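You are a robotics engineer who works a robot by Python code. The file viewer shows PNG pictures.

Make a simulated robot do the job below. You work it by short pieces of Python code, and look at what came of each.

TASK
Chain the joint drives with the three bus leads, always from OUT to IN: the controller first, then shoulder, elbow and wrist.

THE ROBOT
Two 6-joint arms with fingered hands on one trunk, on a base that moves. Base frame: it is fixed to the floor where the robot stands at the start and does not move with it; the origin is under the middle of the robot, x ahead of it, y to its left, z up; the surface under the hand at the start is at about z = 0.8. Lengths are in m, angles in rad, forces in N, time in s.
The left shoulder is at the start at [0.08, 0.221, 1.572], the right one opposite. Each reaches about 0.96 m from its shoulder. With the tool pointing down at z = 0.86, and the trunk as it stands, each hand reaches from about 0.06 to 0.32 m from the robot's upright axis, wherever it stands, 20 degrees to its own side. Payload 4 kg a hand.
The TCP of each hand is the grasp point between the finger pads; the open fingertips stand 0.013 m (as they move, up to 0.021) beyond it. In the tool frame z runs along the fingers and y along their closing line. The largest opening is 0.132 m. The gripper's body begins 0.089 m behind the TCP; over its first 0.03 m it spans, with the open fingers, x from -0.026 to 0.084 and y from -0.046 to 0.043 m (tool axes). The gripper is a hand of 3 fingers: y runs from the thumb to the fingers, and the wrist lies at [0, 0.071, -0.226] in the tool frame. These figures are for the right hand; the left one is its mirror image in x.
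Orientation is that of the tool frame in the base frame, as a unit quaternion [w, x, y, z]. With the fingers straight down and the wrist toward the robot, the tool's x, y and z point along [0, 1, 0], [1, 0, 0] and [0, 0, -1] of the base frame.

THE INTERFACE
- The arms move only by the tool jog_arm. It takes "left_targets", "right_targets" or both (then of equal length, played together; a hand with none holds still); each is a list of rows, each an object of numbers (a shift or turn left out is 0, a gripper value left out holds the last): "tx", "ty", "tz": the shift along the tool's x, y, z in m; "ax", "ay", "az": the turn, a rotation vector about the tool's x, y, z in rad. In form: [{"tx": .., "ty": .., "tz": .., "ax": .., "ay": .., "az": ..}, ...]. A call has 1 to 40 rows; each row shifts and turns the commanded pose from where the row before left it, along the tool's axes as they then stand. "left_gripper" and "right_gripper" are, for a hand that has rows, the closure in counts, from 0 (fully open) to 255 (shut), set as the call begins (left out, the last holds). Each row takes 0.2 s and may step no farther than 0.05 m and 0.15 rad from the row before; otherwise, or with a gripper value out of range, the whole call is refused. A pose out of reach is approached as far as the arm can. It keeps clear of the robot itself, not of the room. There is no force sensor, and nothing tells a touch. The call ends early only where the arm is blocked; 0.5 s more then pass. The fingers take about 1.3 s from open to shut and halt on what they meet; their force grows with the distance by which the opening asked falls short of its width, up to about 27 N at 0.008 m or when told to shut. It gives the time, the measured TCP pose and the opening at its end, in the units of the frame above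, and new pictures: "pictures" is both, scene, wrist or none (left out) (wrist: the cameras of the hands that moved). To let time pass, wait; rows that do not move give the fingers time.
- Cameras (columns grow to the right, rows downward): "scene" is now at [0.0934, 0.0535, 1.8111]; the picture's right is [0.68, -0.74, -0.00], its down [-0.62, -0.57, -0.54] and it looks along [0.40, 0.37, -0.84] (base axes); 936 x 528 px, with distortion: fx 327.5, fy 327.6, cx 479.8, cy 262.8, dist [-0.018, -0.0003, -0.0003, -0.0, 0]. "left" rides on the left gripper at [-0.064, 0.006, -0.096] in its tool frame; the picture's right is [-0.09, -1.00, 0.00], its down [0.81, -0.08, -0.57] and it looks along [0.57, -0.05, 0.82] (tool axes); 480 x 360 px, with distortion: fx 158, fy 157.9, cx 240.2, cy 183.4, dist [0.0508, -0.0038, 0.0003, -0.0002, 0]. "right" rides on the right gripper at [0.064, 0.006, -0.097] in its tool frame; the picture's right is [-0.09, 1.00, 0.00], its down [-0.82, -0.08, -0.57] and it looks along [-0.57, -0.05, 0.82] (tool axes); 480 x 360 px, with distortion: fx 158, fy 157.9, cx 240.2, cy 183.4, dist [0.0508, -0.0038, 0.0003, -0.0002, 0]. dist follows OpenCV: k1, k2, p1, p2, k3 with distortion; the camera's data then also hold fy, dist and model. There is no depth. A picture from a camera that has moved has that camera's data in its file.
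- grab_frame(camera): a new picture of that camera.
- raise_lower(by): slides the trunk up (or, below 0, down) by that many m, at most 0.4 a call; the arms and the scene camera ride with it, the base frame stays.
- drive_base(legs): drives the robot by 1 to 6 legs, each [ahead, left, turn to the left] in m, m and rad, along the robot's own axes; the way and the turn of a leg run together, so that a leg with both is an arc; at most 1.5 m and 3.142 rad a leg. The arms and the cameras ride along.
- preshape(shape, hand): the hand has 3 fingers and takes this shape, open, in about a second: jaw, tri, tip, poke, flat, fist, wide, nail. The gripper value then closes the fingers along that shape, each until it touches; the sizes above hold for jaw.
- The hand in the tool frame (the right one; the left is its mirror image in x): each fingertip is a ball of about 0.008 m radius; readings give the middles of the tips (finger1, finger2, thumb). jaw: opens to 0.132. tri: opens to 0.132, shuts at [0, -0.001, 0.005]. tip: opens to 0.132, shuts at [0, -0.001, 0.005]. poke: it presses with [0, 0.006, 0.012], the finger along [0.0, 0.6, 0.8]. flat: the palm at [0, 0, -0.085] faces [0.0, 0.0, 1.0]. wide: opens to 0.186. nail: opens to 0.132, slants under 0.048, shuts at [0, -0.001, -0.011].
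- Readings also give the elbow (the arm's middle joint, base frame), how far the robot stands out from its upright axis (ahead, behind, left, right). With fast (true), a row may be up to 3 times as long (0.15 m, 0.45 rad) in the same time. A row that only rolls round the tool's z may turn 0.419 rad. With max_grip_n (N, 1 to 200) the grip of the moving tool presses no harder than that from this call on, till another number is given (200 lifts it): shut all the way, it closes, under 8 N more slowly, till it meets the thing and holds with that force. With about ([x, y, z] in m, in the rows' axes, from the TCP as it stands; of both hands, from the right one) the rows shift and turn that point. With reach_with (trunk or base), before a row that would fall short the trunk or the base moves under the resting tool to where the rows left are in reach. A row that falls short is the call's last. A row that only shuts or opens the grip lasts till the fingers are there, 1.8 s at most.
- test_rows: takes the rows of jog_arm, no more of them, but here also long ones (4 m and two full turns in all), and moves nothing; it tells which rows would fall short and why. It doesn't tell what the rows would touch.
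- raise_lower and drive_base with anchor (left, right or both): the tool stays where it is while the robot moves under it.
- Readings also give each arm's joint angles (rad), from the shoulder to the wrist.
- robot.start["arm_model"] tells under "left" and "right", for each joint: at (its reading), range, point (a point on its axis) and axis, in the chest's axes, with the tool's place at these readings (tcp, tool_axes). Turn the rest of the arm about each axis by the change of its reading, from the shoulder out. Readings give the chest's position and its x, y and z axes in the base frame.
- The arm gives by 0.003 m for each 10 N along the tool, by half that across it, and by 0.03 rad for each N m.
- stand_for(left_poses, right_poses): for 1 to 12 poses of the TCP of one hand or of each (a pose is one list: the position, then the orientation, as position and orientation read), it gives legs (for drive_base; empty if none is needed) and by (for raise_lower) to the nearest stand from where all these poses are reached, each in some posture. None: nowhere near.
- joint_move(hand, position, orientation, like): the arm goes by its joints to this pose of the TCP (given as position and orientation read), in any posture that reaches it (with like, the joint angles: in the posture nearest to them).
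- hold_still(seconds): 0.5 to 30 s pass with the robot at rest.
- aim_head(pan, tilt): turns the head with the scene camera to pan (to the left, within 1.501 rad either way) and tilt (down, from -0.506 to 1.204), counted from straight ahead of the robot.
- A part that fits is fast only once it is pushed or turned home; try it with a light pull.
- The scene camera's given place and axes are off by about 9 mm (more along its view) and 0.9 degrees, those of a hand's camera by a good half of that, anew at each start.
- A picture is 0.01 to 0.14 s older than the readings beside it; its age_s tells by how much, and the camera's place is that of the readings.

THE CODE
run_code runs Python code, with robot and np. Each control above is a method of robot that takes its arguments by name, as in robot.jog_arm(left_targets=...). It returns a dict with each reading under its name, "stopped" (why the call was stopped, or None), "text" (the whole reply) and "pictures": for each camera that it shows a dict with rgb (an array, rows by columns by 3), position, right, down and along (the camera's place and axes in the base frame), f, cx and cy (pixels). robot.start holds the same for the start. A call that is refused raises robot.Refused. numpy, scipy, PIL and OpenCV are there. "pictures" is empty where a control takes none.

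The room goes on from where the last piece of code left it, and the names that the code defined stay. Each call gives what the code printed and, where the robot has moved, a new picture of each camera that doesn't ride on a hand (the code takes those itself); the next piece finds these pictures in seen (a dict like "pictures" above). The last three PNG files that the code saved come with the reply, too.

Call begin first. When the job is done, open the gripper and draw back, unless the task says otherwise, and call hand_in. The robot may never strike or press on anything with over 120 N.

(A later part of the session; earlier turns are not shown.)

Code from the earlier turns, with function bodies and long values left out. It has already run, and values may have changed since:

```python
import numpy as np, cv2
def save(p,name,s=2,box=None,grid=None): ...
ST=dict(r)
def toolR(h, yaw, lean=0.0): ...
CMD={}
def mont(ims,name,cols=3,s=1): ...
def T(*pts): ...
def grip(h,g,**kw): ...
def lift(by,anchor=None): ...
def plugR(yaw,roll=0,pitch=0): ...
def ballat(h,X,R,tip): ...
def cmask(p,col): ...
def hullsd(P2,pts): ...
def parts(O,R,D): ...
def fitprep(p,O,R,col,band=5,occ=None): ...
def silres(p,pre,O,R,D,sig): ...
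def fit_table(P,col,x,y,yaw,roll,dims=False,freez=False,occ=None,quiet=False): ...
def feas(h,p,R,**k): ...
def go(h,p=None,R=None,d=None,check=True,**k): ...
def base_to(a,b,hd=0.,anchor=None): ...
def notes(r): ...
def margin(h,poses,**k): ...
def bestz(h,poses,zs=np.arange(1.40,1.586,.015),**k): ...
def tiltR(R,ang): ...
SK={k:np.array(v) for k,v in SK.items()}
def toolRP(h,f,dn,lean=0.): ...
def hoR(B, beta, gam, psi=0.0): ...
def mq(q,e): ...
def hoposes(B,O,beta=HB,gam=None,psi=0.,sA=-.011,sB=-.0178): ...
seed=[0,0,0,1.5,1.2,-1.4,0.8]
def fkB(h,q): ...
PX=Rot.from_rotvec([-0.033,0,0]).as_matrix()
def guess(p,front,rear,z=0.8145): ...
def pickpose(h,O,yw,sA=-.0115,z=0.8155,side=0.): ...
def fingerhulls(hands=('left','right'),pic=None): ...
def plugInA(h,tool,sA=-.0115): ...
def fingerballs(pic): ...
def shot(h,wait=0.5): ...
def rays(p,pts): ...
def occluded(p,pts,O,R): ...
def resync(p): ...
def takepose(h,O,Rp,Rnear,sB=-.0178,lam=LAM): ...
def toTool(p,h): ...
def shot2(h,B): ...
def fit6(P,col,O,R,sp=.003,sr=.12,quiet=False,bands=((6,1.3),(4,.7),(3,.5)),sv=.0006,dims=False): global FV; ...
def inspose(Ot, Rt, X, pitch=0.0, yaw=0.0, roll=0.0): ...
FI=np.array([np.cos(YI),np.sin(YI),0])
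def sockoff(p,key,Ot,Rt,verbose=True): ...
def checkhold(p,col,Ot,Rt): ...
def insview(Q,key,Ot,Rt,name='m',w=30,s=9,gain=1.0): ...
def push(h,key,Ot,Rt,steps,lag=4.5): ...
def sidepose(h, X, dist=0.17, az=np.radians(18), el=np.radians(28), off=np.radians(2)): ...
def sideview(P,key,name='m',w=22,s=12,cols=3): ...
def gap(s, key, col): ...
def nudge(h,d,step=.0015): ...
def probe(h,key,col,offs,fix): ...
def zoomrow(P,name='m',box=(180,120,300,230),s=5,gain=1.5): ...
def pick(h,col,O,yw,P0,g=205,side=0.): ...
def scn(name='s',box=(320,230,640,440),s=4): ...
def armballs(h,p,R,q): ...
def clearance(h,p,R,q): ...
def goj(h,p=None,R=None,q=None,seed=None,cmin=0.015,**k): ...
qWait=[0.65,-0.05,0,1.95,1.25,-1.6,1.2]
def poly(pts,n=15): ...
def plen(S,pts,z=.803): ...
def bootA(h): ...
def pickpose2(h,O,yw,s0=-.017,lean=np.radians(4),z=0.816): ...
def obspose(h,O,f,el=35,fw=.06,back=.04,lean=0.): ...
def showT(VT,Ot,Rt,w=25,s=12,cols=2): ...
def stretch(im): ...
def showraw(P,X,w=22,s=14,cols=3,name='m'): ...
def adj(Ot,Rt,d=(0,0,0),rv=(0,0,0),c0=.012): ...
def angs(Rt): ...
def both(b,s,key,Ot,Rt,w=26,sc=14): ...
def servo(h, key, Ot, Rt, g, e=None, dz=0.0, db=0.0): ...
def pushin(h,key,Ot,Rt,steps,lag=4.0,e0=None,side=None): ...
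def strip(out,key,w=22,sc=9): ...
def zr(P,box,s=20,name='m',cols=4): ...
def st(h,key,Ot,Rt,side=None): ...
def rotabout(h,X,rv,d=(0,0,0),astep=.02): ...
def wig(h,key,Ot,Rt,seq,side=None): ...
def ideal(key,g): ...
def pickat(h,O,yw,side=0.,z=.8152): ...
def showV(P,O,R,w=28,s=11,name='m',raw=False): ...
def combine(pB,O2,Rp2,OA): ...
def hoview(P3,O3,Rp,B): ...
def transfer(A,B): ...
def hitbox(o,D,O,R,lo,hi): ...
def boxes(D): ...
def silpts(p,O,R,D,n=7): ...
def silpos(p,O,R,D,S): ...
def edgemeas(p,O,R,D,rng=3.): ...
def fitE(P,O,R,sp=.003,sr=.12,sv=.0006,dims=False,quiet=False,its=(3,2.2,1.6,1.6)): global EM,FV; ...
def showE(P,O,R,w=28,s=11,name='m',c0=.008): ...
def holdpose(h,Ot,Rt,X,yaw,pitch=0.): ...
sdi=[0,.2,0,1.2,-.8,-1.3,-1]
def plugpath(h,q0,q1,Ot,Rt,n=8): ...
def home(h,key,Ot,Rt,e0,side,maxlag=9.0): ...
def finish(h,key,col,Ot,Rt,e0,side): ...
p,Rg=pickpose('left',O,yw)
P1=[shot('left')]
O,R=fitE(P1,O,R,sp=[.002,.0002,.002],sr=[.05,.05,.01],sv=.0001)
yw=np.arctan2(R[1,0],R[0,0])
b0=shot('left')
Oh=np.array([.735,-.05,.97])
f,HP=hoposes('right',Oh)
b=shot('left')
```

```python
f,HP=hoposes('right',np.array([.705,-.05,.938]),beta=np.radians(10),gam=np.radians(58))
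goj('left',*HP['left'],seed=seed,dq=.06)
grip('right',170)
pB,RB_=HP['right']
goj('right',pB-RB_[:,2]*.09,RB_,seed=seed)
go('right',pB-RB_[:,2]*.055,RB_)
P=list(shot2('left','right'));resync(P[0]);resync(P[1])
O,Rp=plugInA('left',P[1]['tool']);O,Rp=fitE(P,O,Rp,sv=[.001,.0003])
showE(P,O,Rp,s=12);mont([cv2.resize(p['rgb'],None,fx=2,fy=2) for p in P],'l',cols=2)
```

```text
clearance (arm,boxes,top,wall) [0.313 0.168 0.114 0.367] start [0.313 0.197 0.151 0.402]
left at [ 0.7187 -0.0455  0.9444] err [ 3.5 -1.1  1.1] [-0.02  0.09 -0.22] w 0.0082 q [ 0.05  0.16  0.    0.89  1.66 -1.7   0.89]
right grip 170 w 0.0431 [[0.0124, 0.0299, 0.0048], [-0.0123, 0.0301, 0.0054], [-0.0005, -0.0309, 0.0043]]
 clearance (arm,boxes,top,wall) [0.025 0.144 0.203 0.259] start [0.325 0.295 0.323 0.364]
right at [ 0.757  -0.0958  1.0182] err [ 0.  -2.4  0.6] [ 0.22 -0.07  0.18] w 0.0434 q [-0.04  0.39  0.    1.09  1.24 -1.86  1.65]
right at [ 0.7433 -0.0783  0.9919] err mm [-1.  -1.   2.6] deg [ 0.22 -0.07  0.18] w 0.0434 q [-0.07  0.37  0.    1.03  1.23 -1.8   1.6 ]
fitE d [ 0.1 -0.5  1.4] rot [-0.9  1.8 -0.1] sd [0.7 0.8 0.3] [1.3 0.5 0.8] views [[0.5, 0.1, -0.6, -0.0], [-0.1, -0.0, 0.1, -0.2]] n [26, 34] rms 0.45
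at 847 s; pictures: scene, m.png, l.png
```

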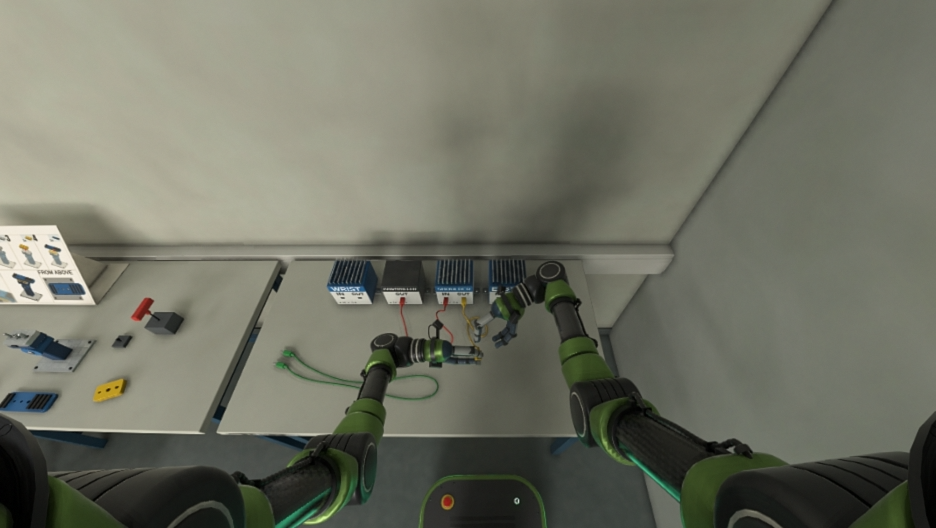

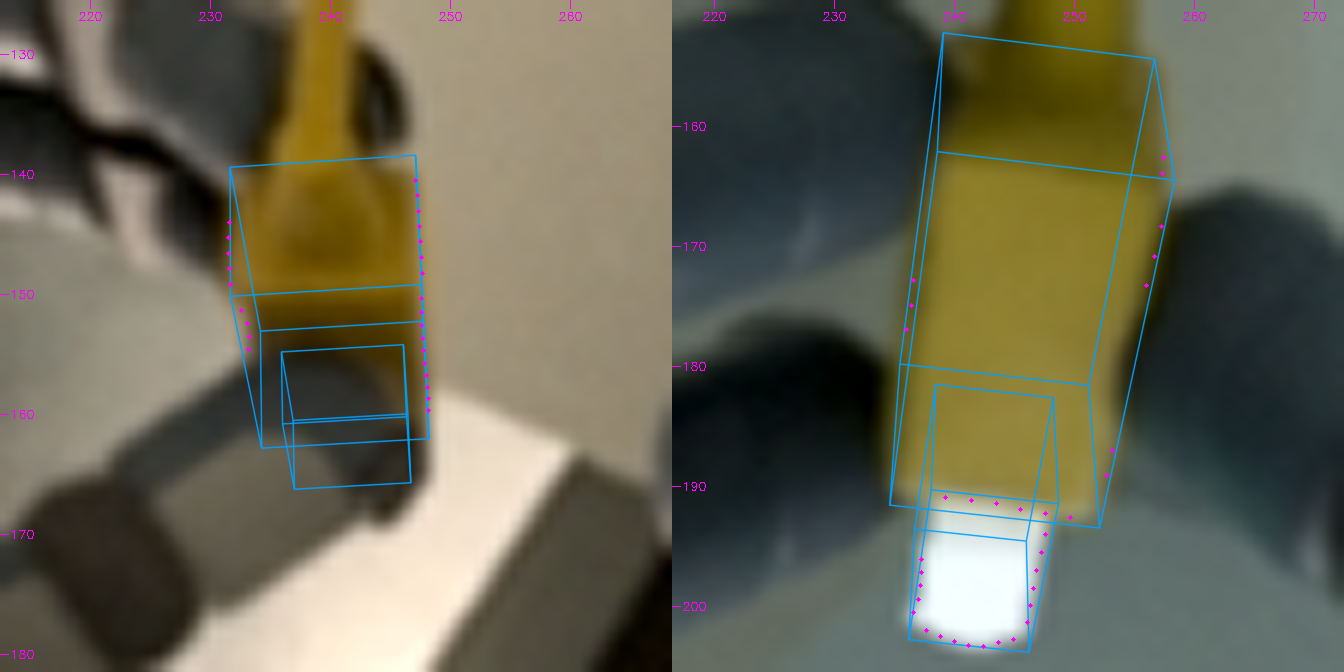

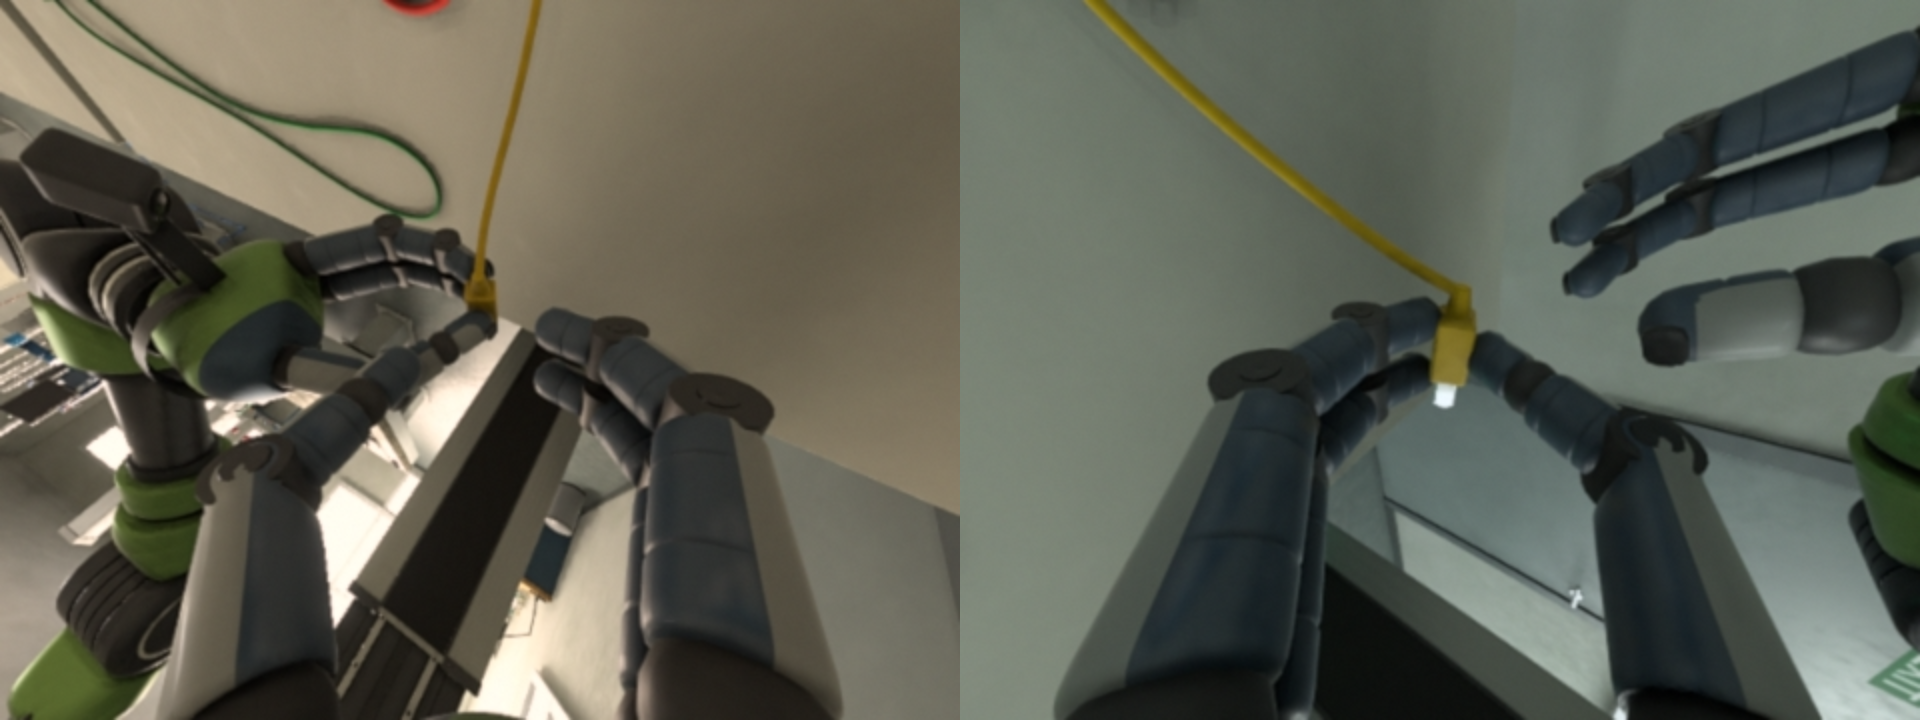

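```python
O3=O+FV[0][:3]
pT,RT=takepose('right',O3,Rp,HP['right'][1]);pT=pT-RT[:,2]*.0005
go('right',pT-RT[:,2]*.022,RT,step=.01,quiet=True);grip('right',198)
p_=shot('right');resync(p_)
go('right',pT,RT,step=.006)
P3=list(shot2('left','right'));hoview(P3,O3,Rp,'right');print((P3[0]['tool'][0]-pT)@Rp*1000)
```

```text
right grip 198 w 0.0291 [[0.0117, 0.0234, 0.0051], [-0.012, 0.0222, 0.006], [0.0001, -0.0229, 0.0046]]
right at [ 0.728  -0.054   0.9448] err mm [ 0.7  0.3 -0.8] deg [-0.16 -0.06 -0.14] w 0.03 q [-0.14  0.34  0.    0.96  1.18 -1.67  1.51]
[-0.8921  0.8103 -1.2553]
at 851 s; pictures: scene, m.png
```

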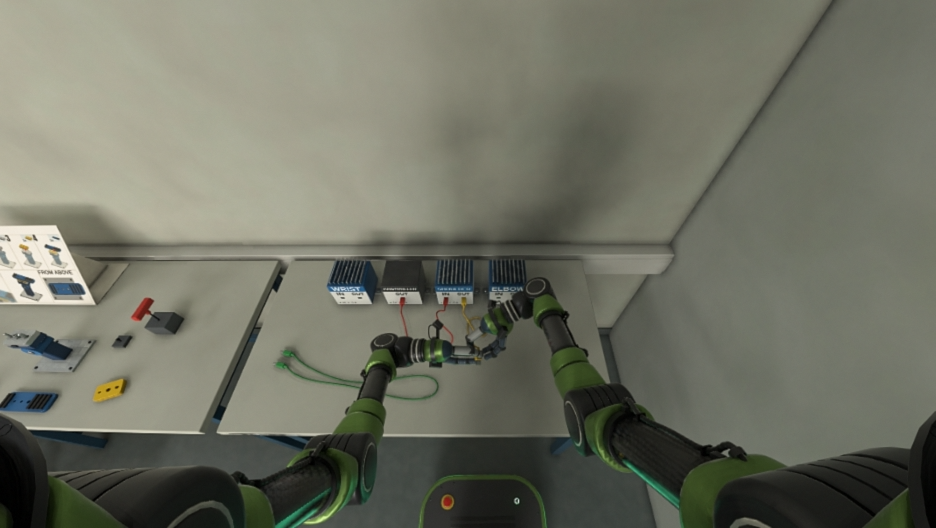

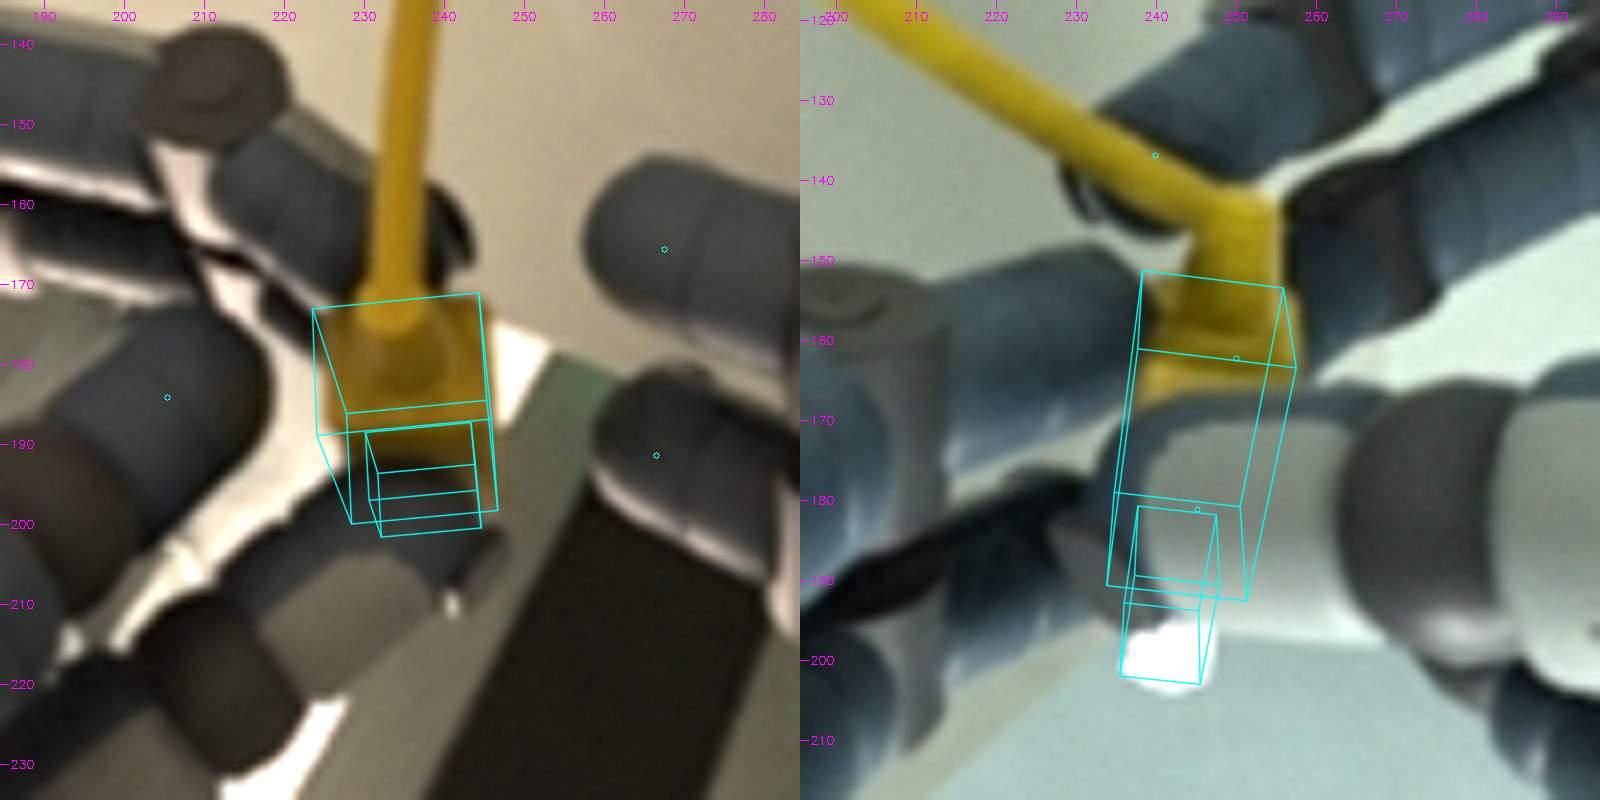

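```python
P4=transfer('left','right')
t,R=P4[0]['tool'];Ot=R.T@(O3-t);Rt=R.T@Rp
Rt=Rt if Rt[2,2]>0.5 else Rt
print(Ot,Rt.round(2))
def fixR(Rt):
    f=Rt[:,0];c=[Rt[:,2],-Rt[:,2]];t=max(c,key=lambda v:v[2]);return np.array([f,np.cross(t,f),t]).T
Rt=fixR(Rt);print(angs(Rt))
go('left',d=Rp[:,0]*.05);P5=list(shot2('left','right'))
VT=[toTool(P4[0],'right'),toTool(P4[1],'right'),toTool(P5[1],'right')]
O_,R_=fit6(VT,'y',Ot,Rt,sv=[.0001,.0015,.0015]);print(O_,angs(R_))
O1,R1=fitE(VT,O_,R_,sv=[.0001,.0015,.0015]);print(O1,angs(R1))
showE(VT,O1,R1,c0=.004);showraw(VT,O1-R1[:,0]*.004,w=28,s=11,name='raw')
```

```text
right grip 215 w 0.02 [[0.0117, 0.0184, 0.0057], [-0.0115, 0.0184, 0.0045], [0.0, -0.0193, 0.0037]]
right grip 255 w 0.0131 [[0.0116, 0.0059, 0.0018], [-0.012, 0.0112, 0.0052], [-0.0001, -0.0136, 0.0029]]
left grip 190 w 0.0332 [[-0.0119, 0.0249, 0.0049], [0.0119, 0.0251, 0.0049], [-0.0008, -0.0262, 0.0035]]
left at [ 0.7151 -0.0202  0.9584] err mm [-0.9  0.2 -1.3] deg [-0.   -0.06 -0.1 ] w 0.0332 q [ 0.12  0.12  0.    1.    1.64 -1.76  0.96]
[-0.0168 -0.0015  0.0142] [[-0.87  0.   -0.5 ]
 [-0.01  1.    0.03]
 [ 0.5   0.03 -0.87]]
lean 29.9 yaw -1.0 roll -1.9
left at [ 0.666  -0.0199  0.9495] err mm [-1.  -0.3 -0.4] deg [-0.18 -0.07  0.05] w 0.0332 q [ 0.14 -0.01  0.    1.11  1.62 -1.78  0.95]
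fit6 d(f,w,t) mm [ 0.5 -5.9  1.3] rot deg [  8.4   4.4 -15.9] sd [0.9 0.3 0.5] [0.9 0.3 1.4] views [[0.0, 0.0, 0.0, -0.2], [-4.3, -0.5, -1.3, -0.3], [-1.9, -0.7, -3.4, -0.0]] rms 0.165 
[-0.0168  0.0083  0.0144] lean 23.9 yaw 16.2 roll 12.9
fitE d [-2.6  3.2 -4.4] rot [ -2.8  -1.3 -11.4] sd [1.  0.6 0.5] [2.6 0.8 1.2] views [[0.0, -0.0, 0.0, -0.0], [0.9, 0.7, -2.4, 0.0], [-1.4, -0.9, 1.0, 0.2]] n [9, 14, 39] rms 0.75 
[-0.0162  0.0064  0.0098] lean 22.1 yaw 28.5 roll 14.9
at 859 s; pictures: scene, m.png, raw.png
```

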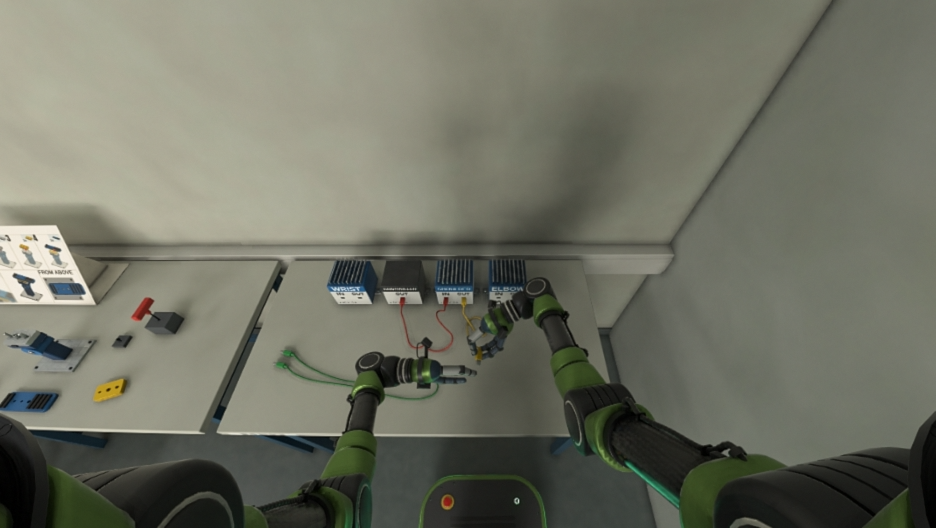

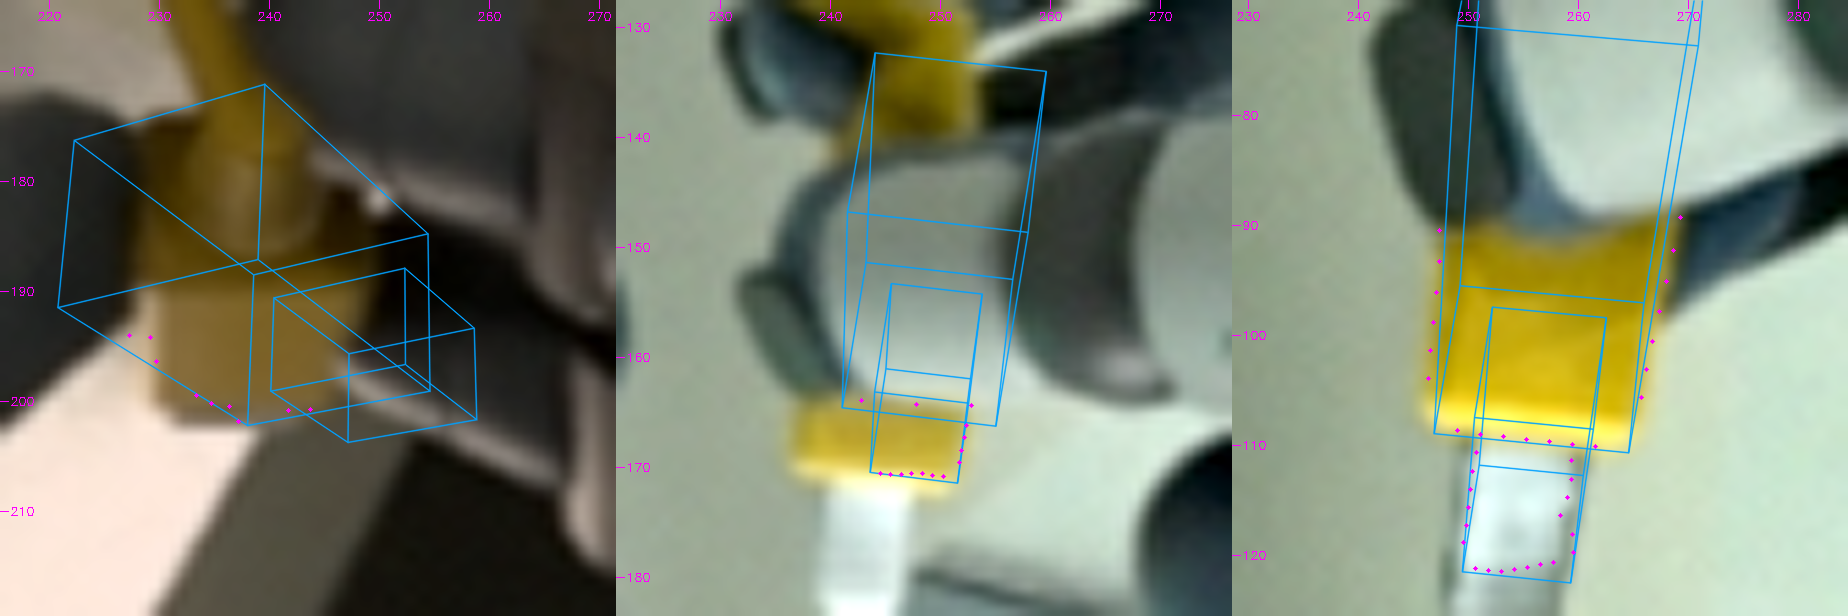

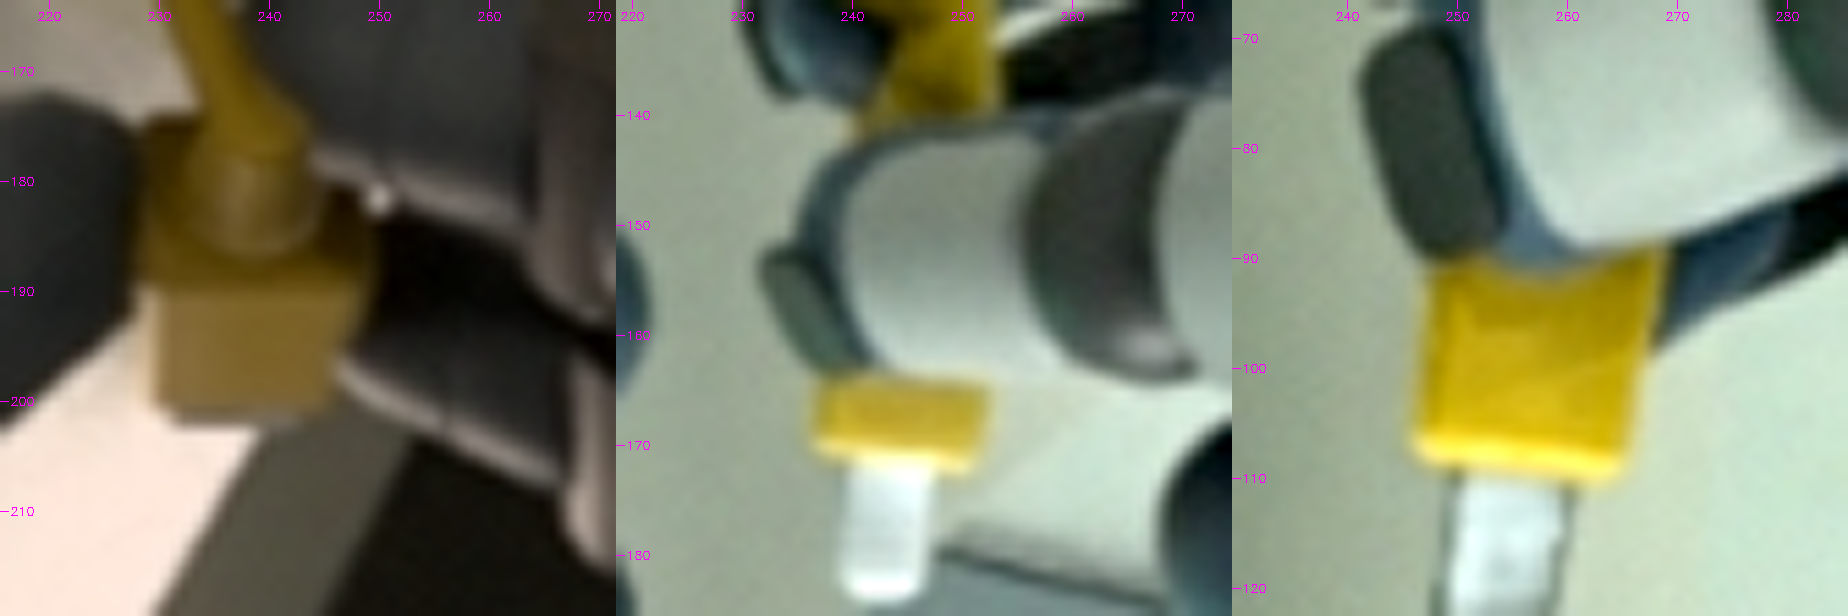

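```python
O_,R_=adj(Ot,Rt,(1.5,0,0),(0,0,0))
O_,R_=adj(O_,R_,(0,0,0),(0,0,4));print(O_,angs(R_))
O1,R1=fitE(VT,O_,R_,sv=[.0001,.0012,.0012],sr=.07,sp=.002);print(O1,angs(R1))
showE(VT,O1,R1,c0=.004)
```

```text
[-0.0181 -0.0024  0.0149] lean 29.7 yaw -5.6 roll -3.9
fitE d [ 0.7 -2.6 -1.1] rot [2.5 2.2 5.4] sd [0.7 0.3 0.4] [0.7 0.6 0.1] views [[0.0, 0.0, 0.0, -0.1], [-0.0, -0.9, -0.1, -0.1], [-1.3, 0.8, -1.2, -0.3]] n [20, 43, 53] rms 0.78 
[-0.0195 -0.0009  0.014 ] lean 27.0 yaw -11.5 roll -4.2
at 859 s; pictures: m.png
```

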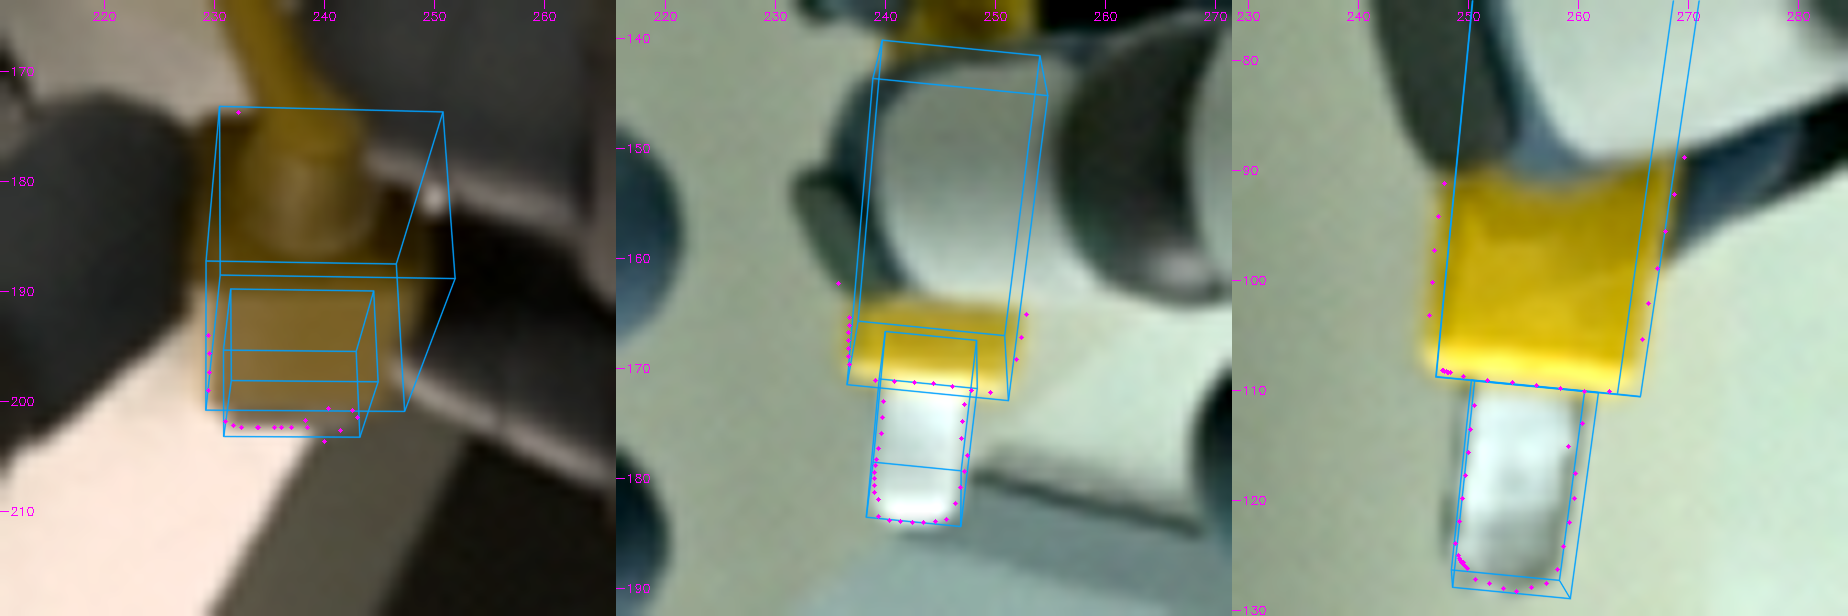

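```python
Ot,Rt=adj(O1,R1,(0,0,0),(0,0,-3.3),c0=0.);print(Ot,angs(Rt))
R=CMD['left'][1];go('left',d=-R[:,2]*.04)
goj('left',q=qWait)
ps=holdpose('right',Ot,Rt,[.79,-.13,.90],0)
ok,q1=feas('right',*ps,q0=sdi);print(ok,q1.round(2))
q0=np.array(ST['right_joint angles']);plugpath('right',q0,q1,Ot,Rt);goj('right',q=q1,dry=True)
```

```text
[-0.0195 -0.0009  0.014 ] lean 27.3 yaw -7.8 roll -2.7
left at [0.6601 0.0143 0.9692] err mm [-3.4 -0.1 -1.6] deg [-0.2  -0.17  0.1 ] w 0.0332 q [ 0.25 -0.04  0.    1.22  1.6  -1.87  1.03]
 clearance (arm,boxes,top,wall) [0.04  0.199 0.147 0.357] start [0.04  0.231 0.142 0.424]
left at [0.7799 0.2786 1.1364] err [-3.   2.2 -1.3] [-0.08  0.08 -0.15] w 0.0332 q [ 0.66 -0.06  0.    1.97  1.25 -1.61  1.2 ]
True [-0.56  0.04  0.    1.36 -0.84 -1.41 -0.81]
[ 0.701 -0.053  0.939] yaw 175 pitch -6 t [ 0.14  0.48 -0.87]
[ 0.713 -0.078  0.889] yaw -170 pitch -24 t [ 0.31  0.41 -0.86]
[ 0.734 -0.102  0.86 ] yaw -146 pitch -36 t [ 0.43  0.4  -0.81]
[ 0.758 -0.12   0.849] yaw -115 pitch -39 t [ 0.47  0.45 -0.76]
[ 0.78  -0.128  0.851] yaw -85 pitch -33 t [ 0.42  0.52 -0.75]
[ 0.794 -0.128  0.86 ] yaw -61 pitch -22 t [ 0.31  0.53 -0.79]
[ 0.799 -0.124  0.872] yaw -39 pitch -10 t [ 0.17  0.46 -0.87]
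[ 0.796 -0.124  0.885] yaw -19 pitch -2 t [ 0.05  0.28 -0.96]
[ 0.79 -0.13  0.9 ] yaw -0 pitch 0 t [-0. -0. -1.]
 clearance (arm,boxes,top,wall) [0.256 0.127 0.055 0.305] start [0.297 0.126 0.132 0.3  ]
path [[0.727, -0.054, 0.946], [0.739, -0.077, 0.895], [0.757, -0.097, 0.871], [0.774, -0.108, 0.865], [0.781, -0.11, 0.87], [0.779, -0.113, 0.88], [0.771, -0.123, 0.893]] q [-0.56  0.04  0.    1.36 -0.84 -1.41 -0.81]
at 863 s; pictures: scene
```

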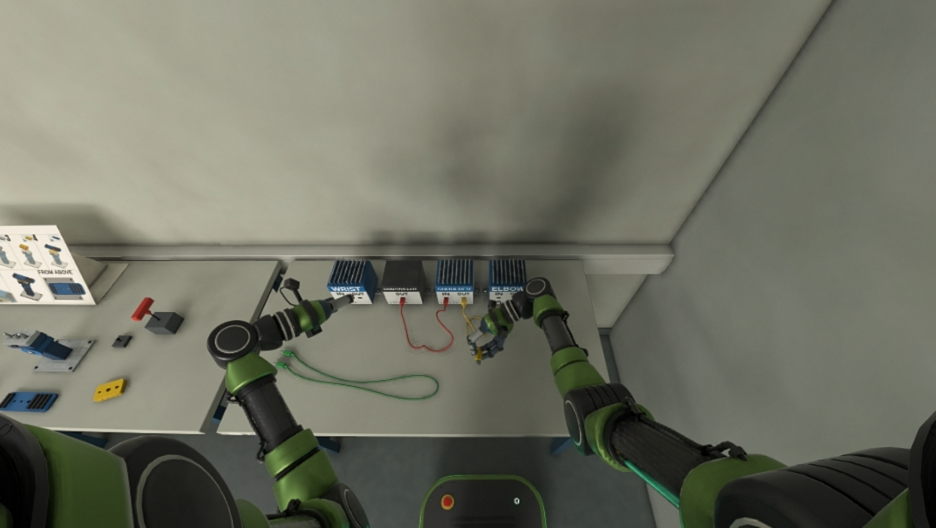

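```python
qm=q0+(q1-q0)*.5;pm,Rm=fkB('right',qm);pm=pm+[-.01,-.02,.02];ok,qm=feas('right',pm,Rm,q0=qm);print(ok,qm.round(2))
goj('right',pm,Rm,seed=qm,dq=.06);b0=shot('right')
ps=holdpose('right',Ot,Rt,[.85,-.16,.89],0);ok,q1=feas('right',*ps,q0=sdi);print(ok,q1.round(2))
goj('right',*ps,seed=sdi,dq=.06);b=shot('right')
mont([cv2.resize(p['rgb'],None,fx=2,fy=2) for p in(b0,b)],'l',cols=2)
S=scn(box=(380,250,580,420),s=5)
```

```text
True [-0.31  0.13  0.    1.3   0.16 -1.63  0.32]
 clearance (arm,boxes,top,wall) [0.29  0.127 0.072 0.303] start [0.297 0.126 0.132 0.3  ]
right at [ 0.7672 -0.1321  0.8833] err [ 2.3 -2.7 -2.5] [ 0.12 -0.22  0.17] w 0.0123 q [-0.31  0.12  0.    1.31  0.16 -1.62  0.32]
True [-0.43  0.17  0.    1.18 -0.86 -1.27 -0.86]
 clearance (arm,boxes,top,wall) [0.277 0.102 0.071 0.312] start [0.29  0.165 0.074 0.375]
right at [ 0.8281 -0.1635  0.8925] err [ 1.7 -1.6 -0.9] [ 0.19  0.22 -0.02] w 0.0121 q [-0.42  0.15  0.    1.19 -0.86 -1.27 -0.86]
at 874 s; pictures: scene, l.png, s.png
```

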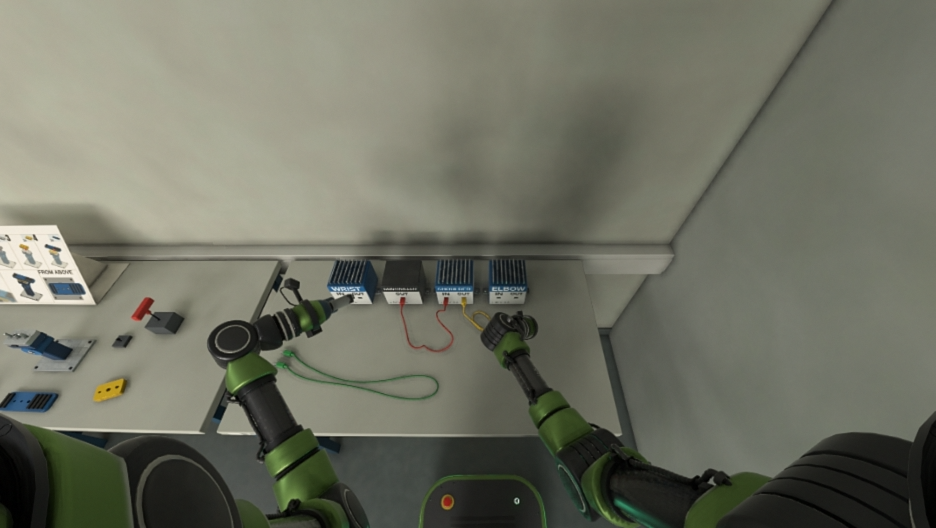

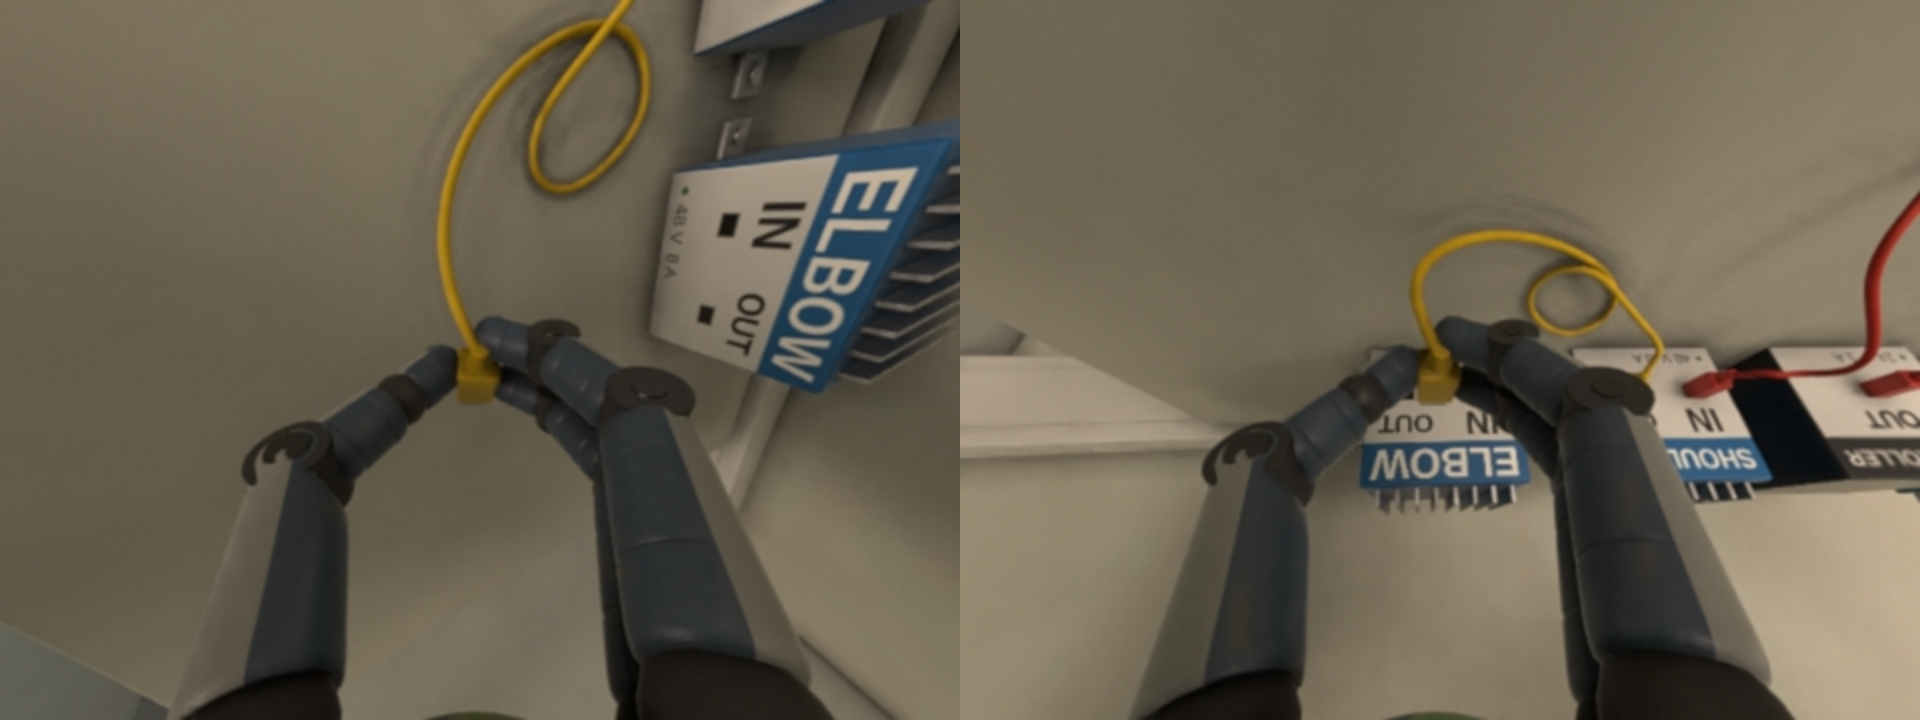

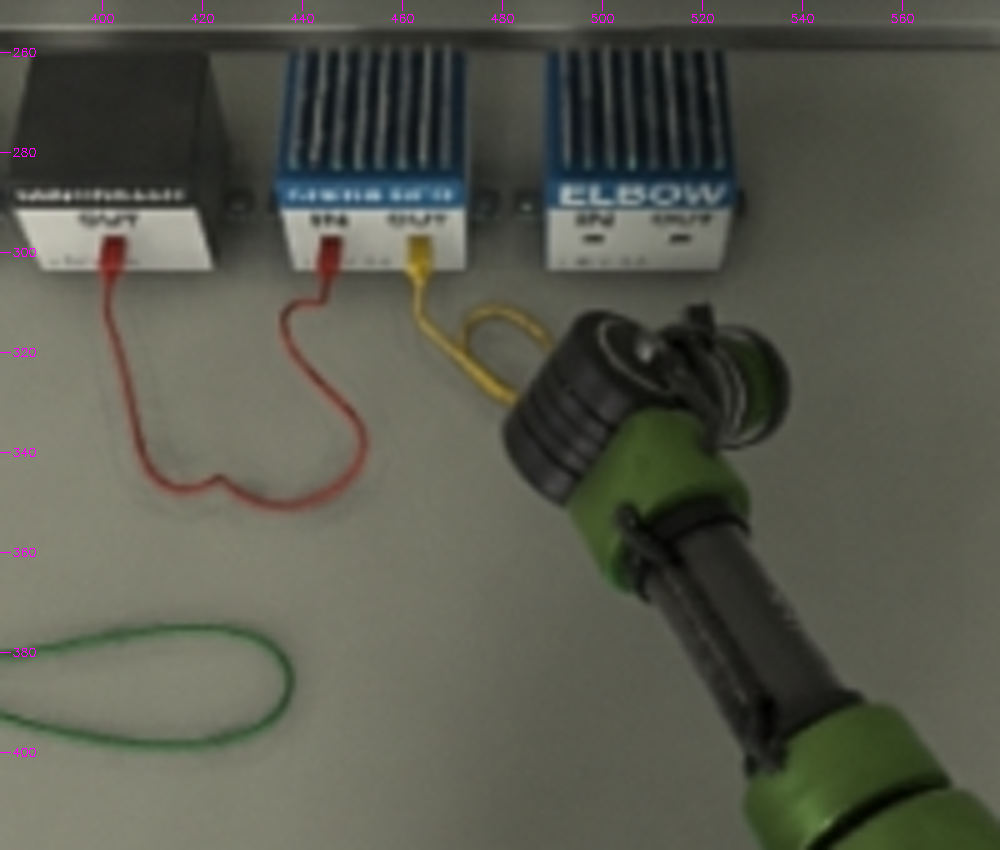

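```python
base_to(.31,.05,0,anchor='right')
lift(1.455-ST['chest position'][2],anchor='right')
go('right',*inspose(Ot,Rt,SK['eIN']-FI*.085+[0,0,.02]))
go('right',*inspose(Ot,Rt,SK['eIN']-FI*.055))
grip('left',230)
def approach(h,key,Ot,Rt):
    o='right' if h=='left' else 'left';sg=1 if o=='left' else -1
    servo(h,key,Ot,Rt,.035)
    ps=sidepose(o,SK[key],dist=.23,az=np.radians(15),el=np.radians(26));ok,q=feas(o,*ps,q0=seed);print(ok,q.round(2),clearance(o,*ps,q).round(3))
    goj(o,ps[0]+[-.01,.06*sg,.05],ps[1],seed=seed)
    servo(h,key,Ot,Rt,.025)
    c=clearance(o,*ps,q);print(c.round(3));assert c[0]>.012
    go(o,*ps)
    b,s=shot2(o,h);sockoff(b,key,Ot,Rt);both(b,s,key,Ot,Rt);save(s,'r',s=2);return b,s
b,s=approach('right','eIN',Ot,Rt)
```

```text
base [0.3077 0.0462 0.0007]
chest z 1.4575 left [0.8334 0.3829 1.0216] right [ 0.8248 -0.1651  0.8926]
right at [ 0.8537 -0.1225  0.8678] err mm [-0.2  0.6 -0.3] deg [-0.01  0.04  0.19] w 0.012 q [-0.3  -0.03  0.    1.67 -0.8  -1.4  -1.16]
right at [ 0.8844 -0.122   0.8466] err mm [ 0.4  1.6 -1.5] deg [-0.01  0.04  0.19] w 0.0123 q [-0.28  0.05  0.    1.52 -0.8  -1.34 -1.12]
left grip 230 w 0.0129 [[-0.0116, 0.0146, 0.0052], [0.0123, 0.0141, 0.0048], [0.0002, -0.0151, 0.0047]]
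eIN seen at [ 0.9626 -0.1235  0.844 ] area 1.30 tip->socket (f,b,z) mm [41.7 -2.1  1. ]
True [-0.15  0.26  0.    0.91  1.94 -1.35  0.97] [0.022 0.019 0.072 0.227]
 clearance (arm,boxes,top,wall) [0.052 0.056 0.122 0.236] start [0.295 0.125 0.204 0.31 ]
left at [0.8665 0.0413 0.9538] err [ 0.7  2.1 -2.3] [ 0.2   0.15 -0.07] w 0.0125 q [-0.    0.13  0.    1.26  1.85 -1.41  1.21]
eIN seen at [ 0.9626 -0.1233  0.8446] area 1.20 tip->socket (f,b,z) mm [22.8  1.9 -0.9]
[0.022 0.019 0.072 0.227]
left at [ 0.8782 -0.0209  0.9046] err mm [ 2.4 -0.1 -1.5] deg [ 0.2   0.15 -0.07] w 0.0125 q [-0.15  0.24  0.    0.95  1.93 -1.34  0.98]
eIN seen at [ 0.9626 -0.1233  0.8457] area 1.22 tip->socket (f,b,z) mm [11.9  0.5  0.9]
at 892 s; pictures: scene, raw.png, m.png, r.png
```

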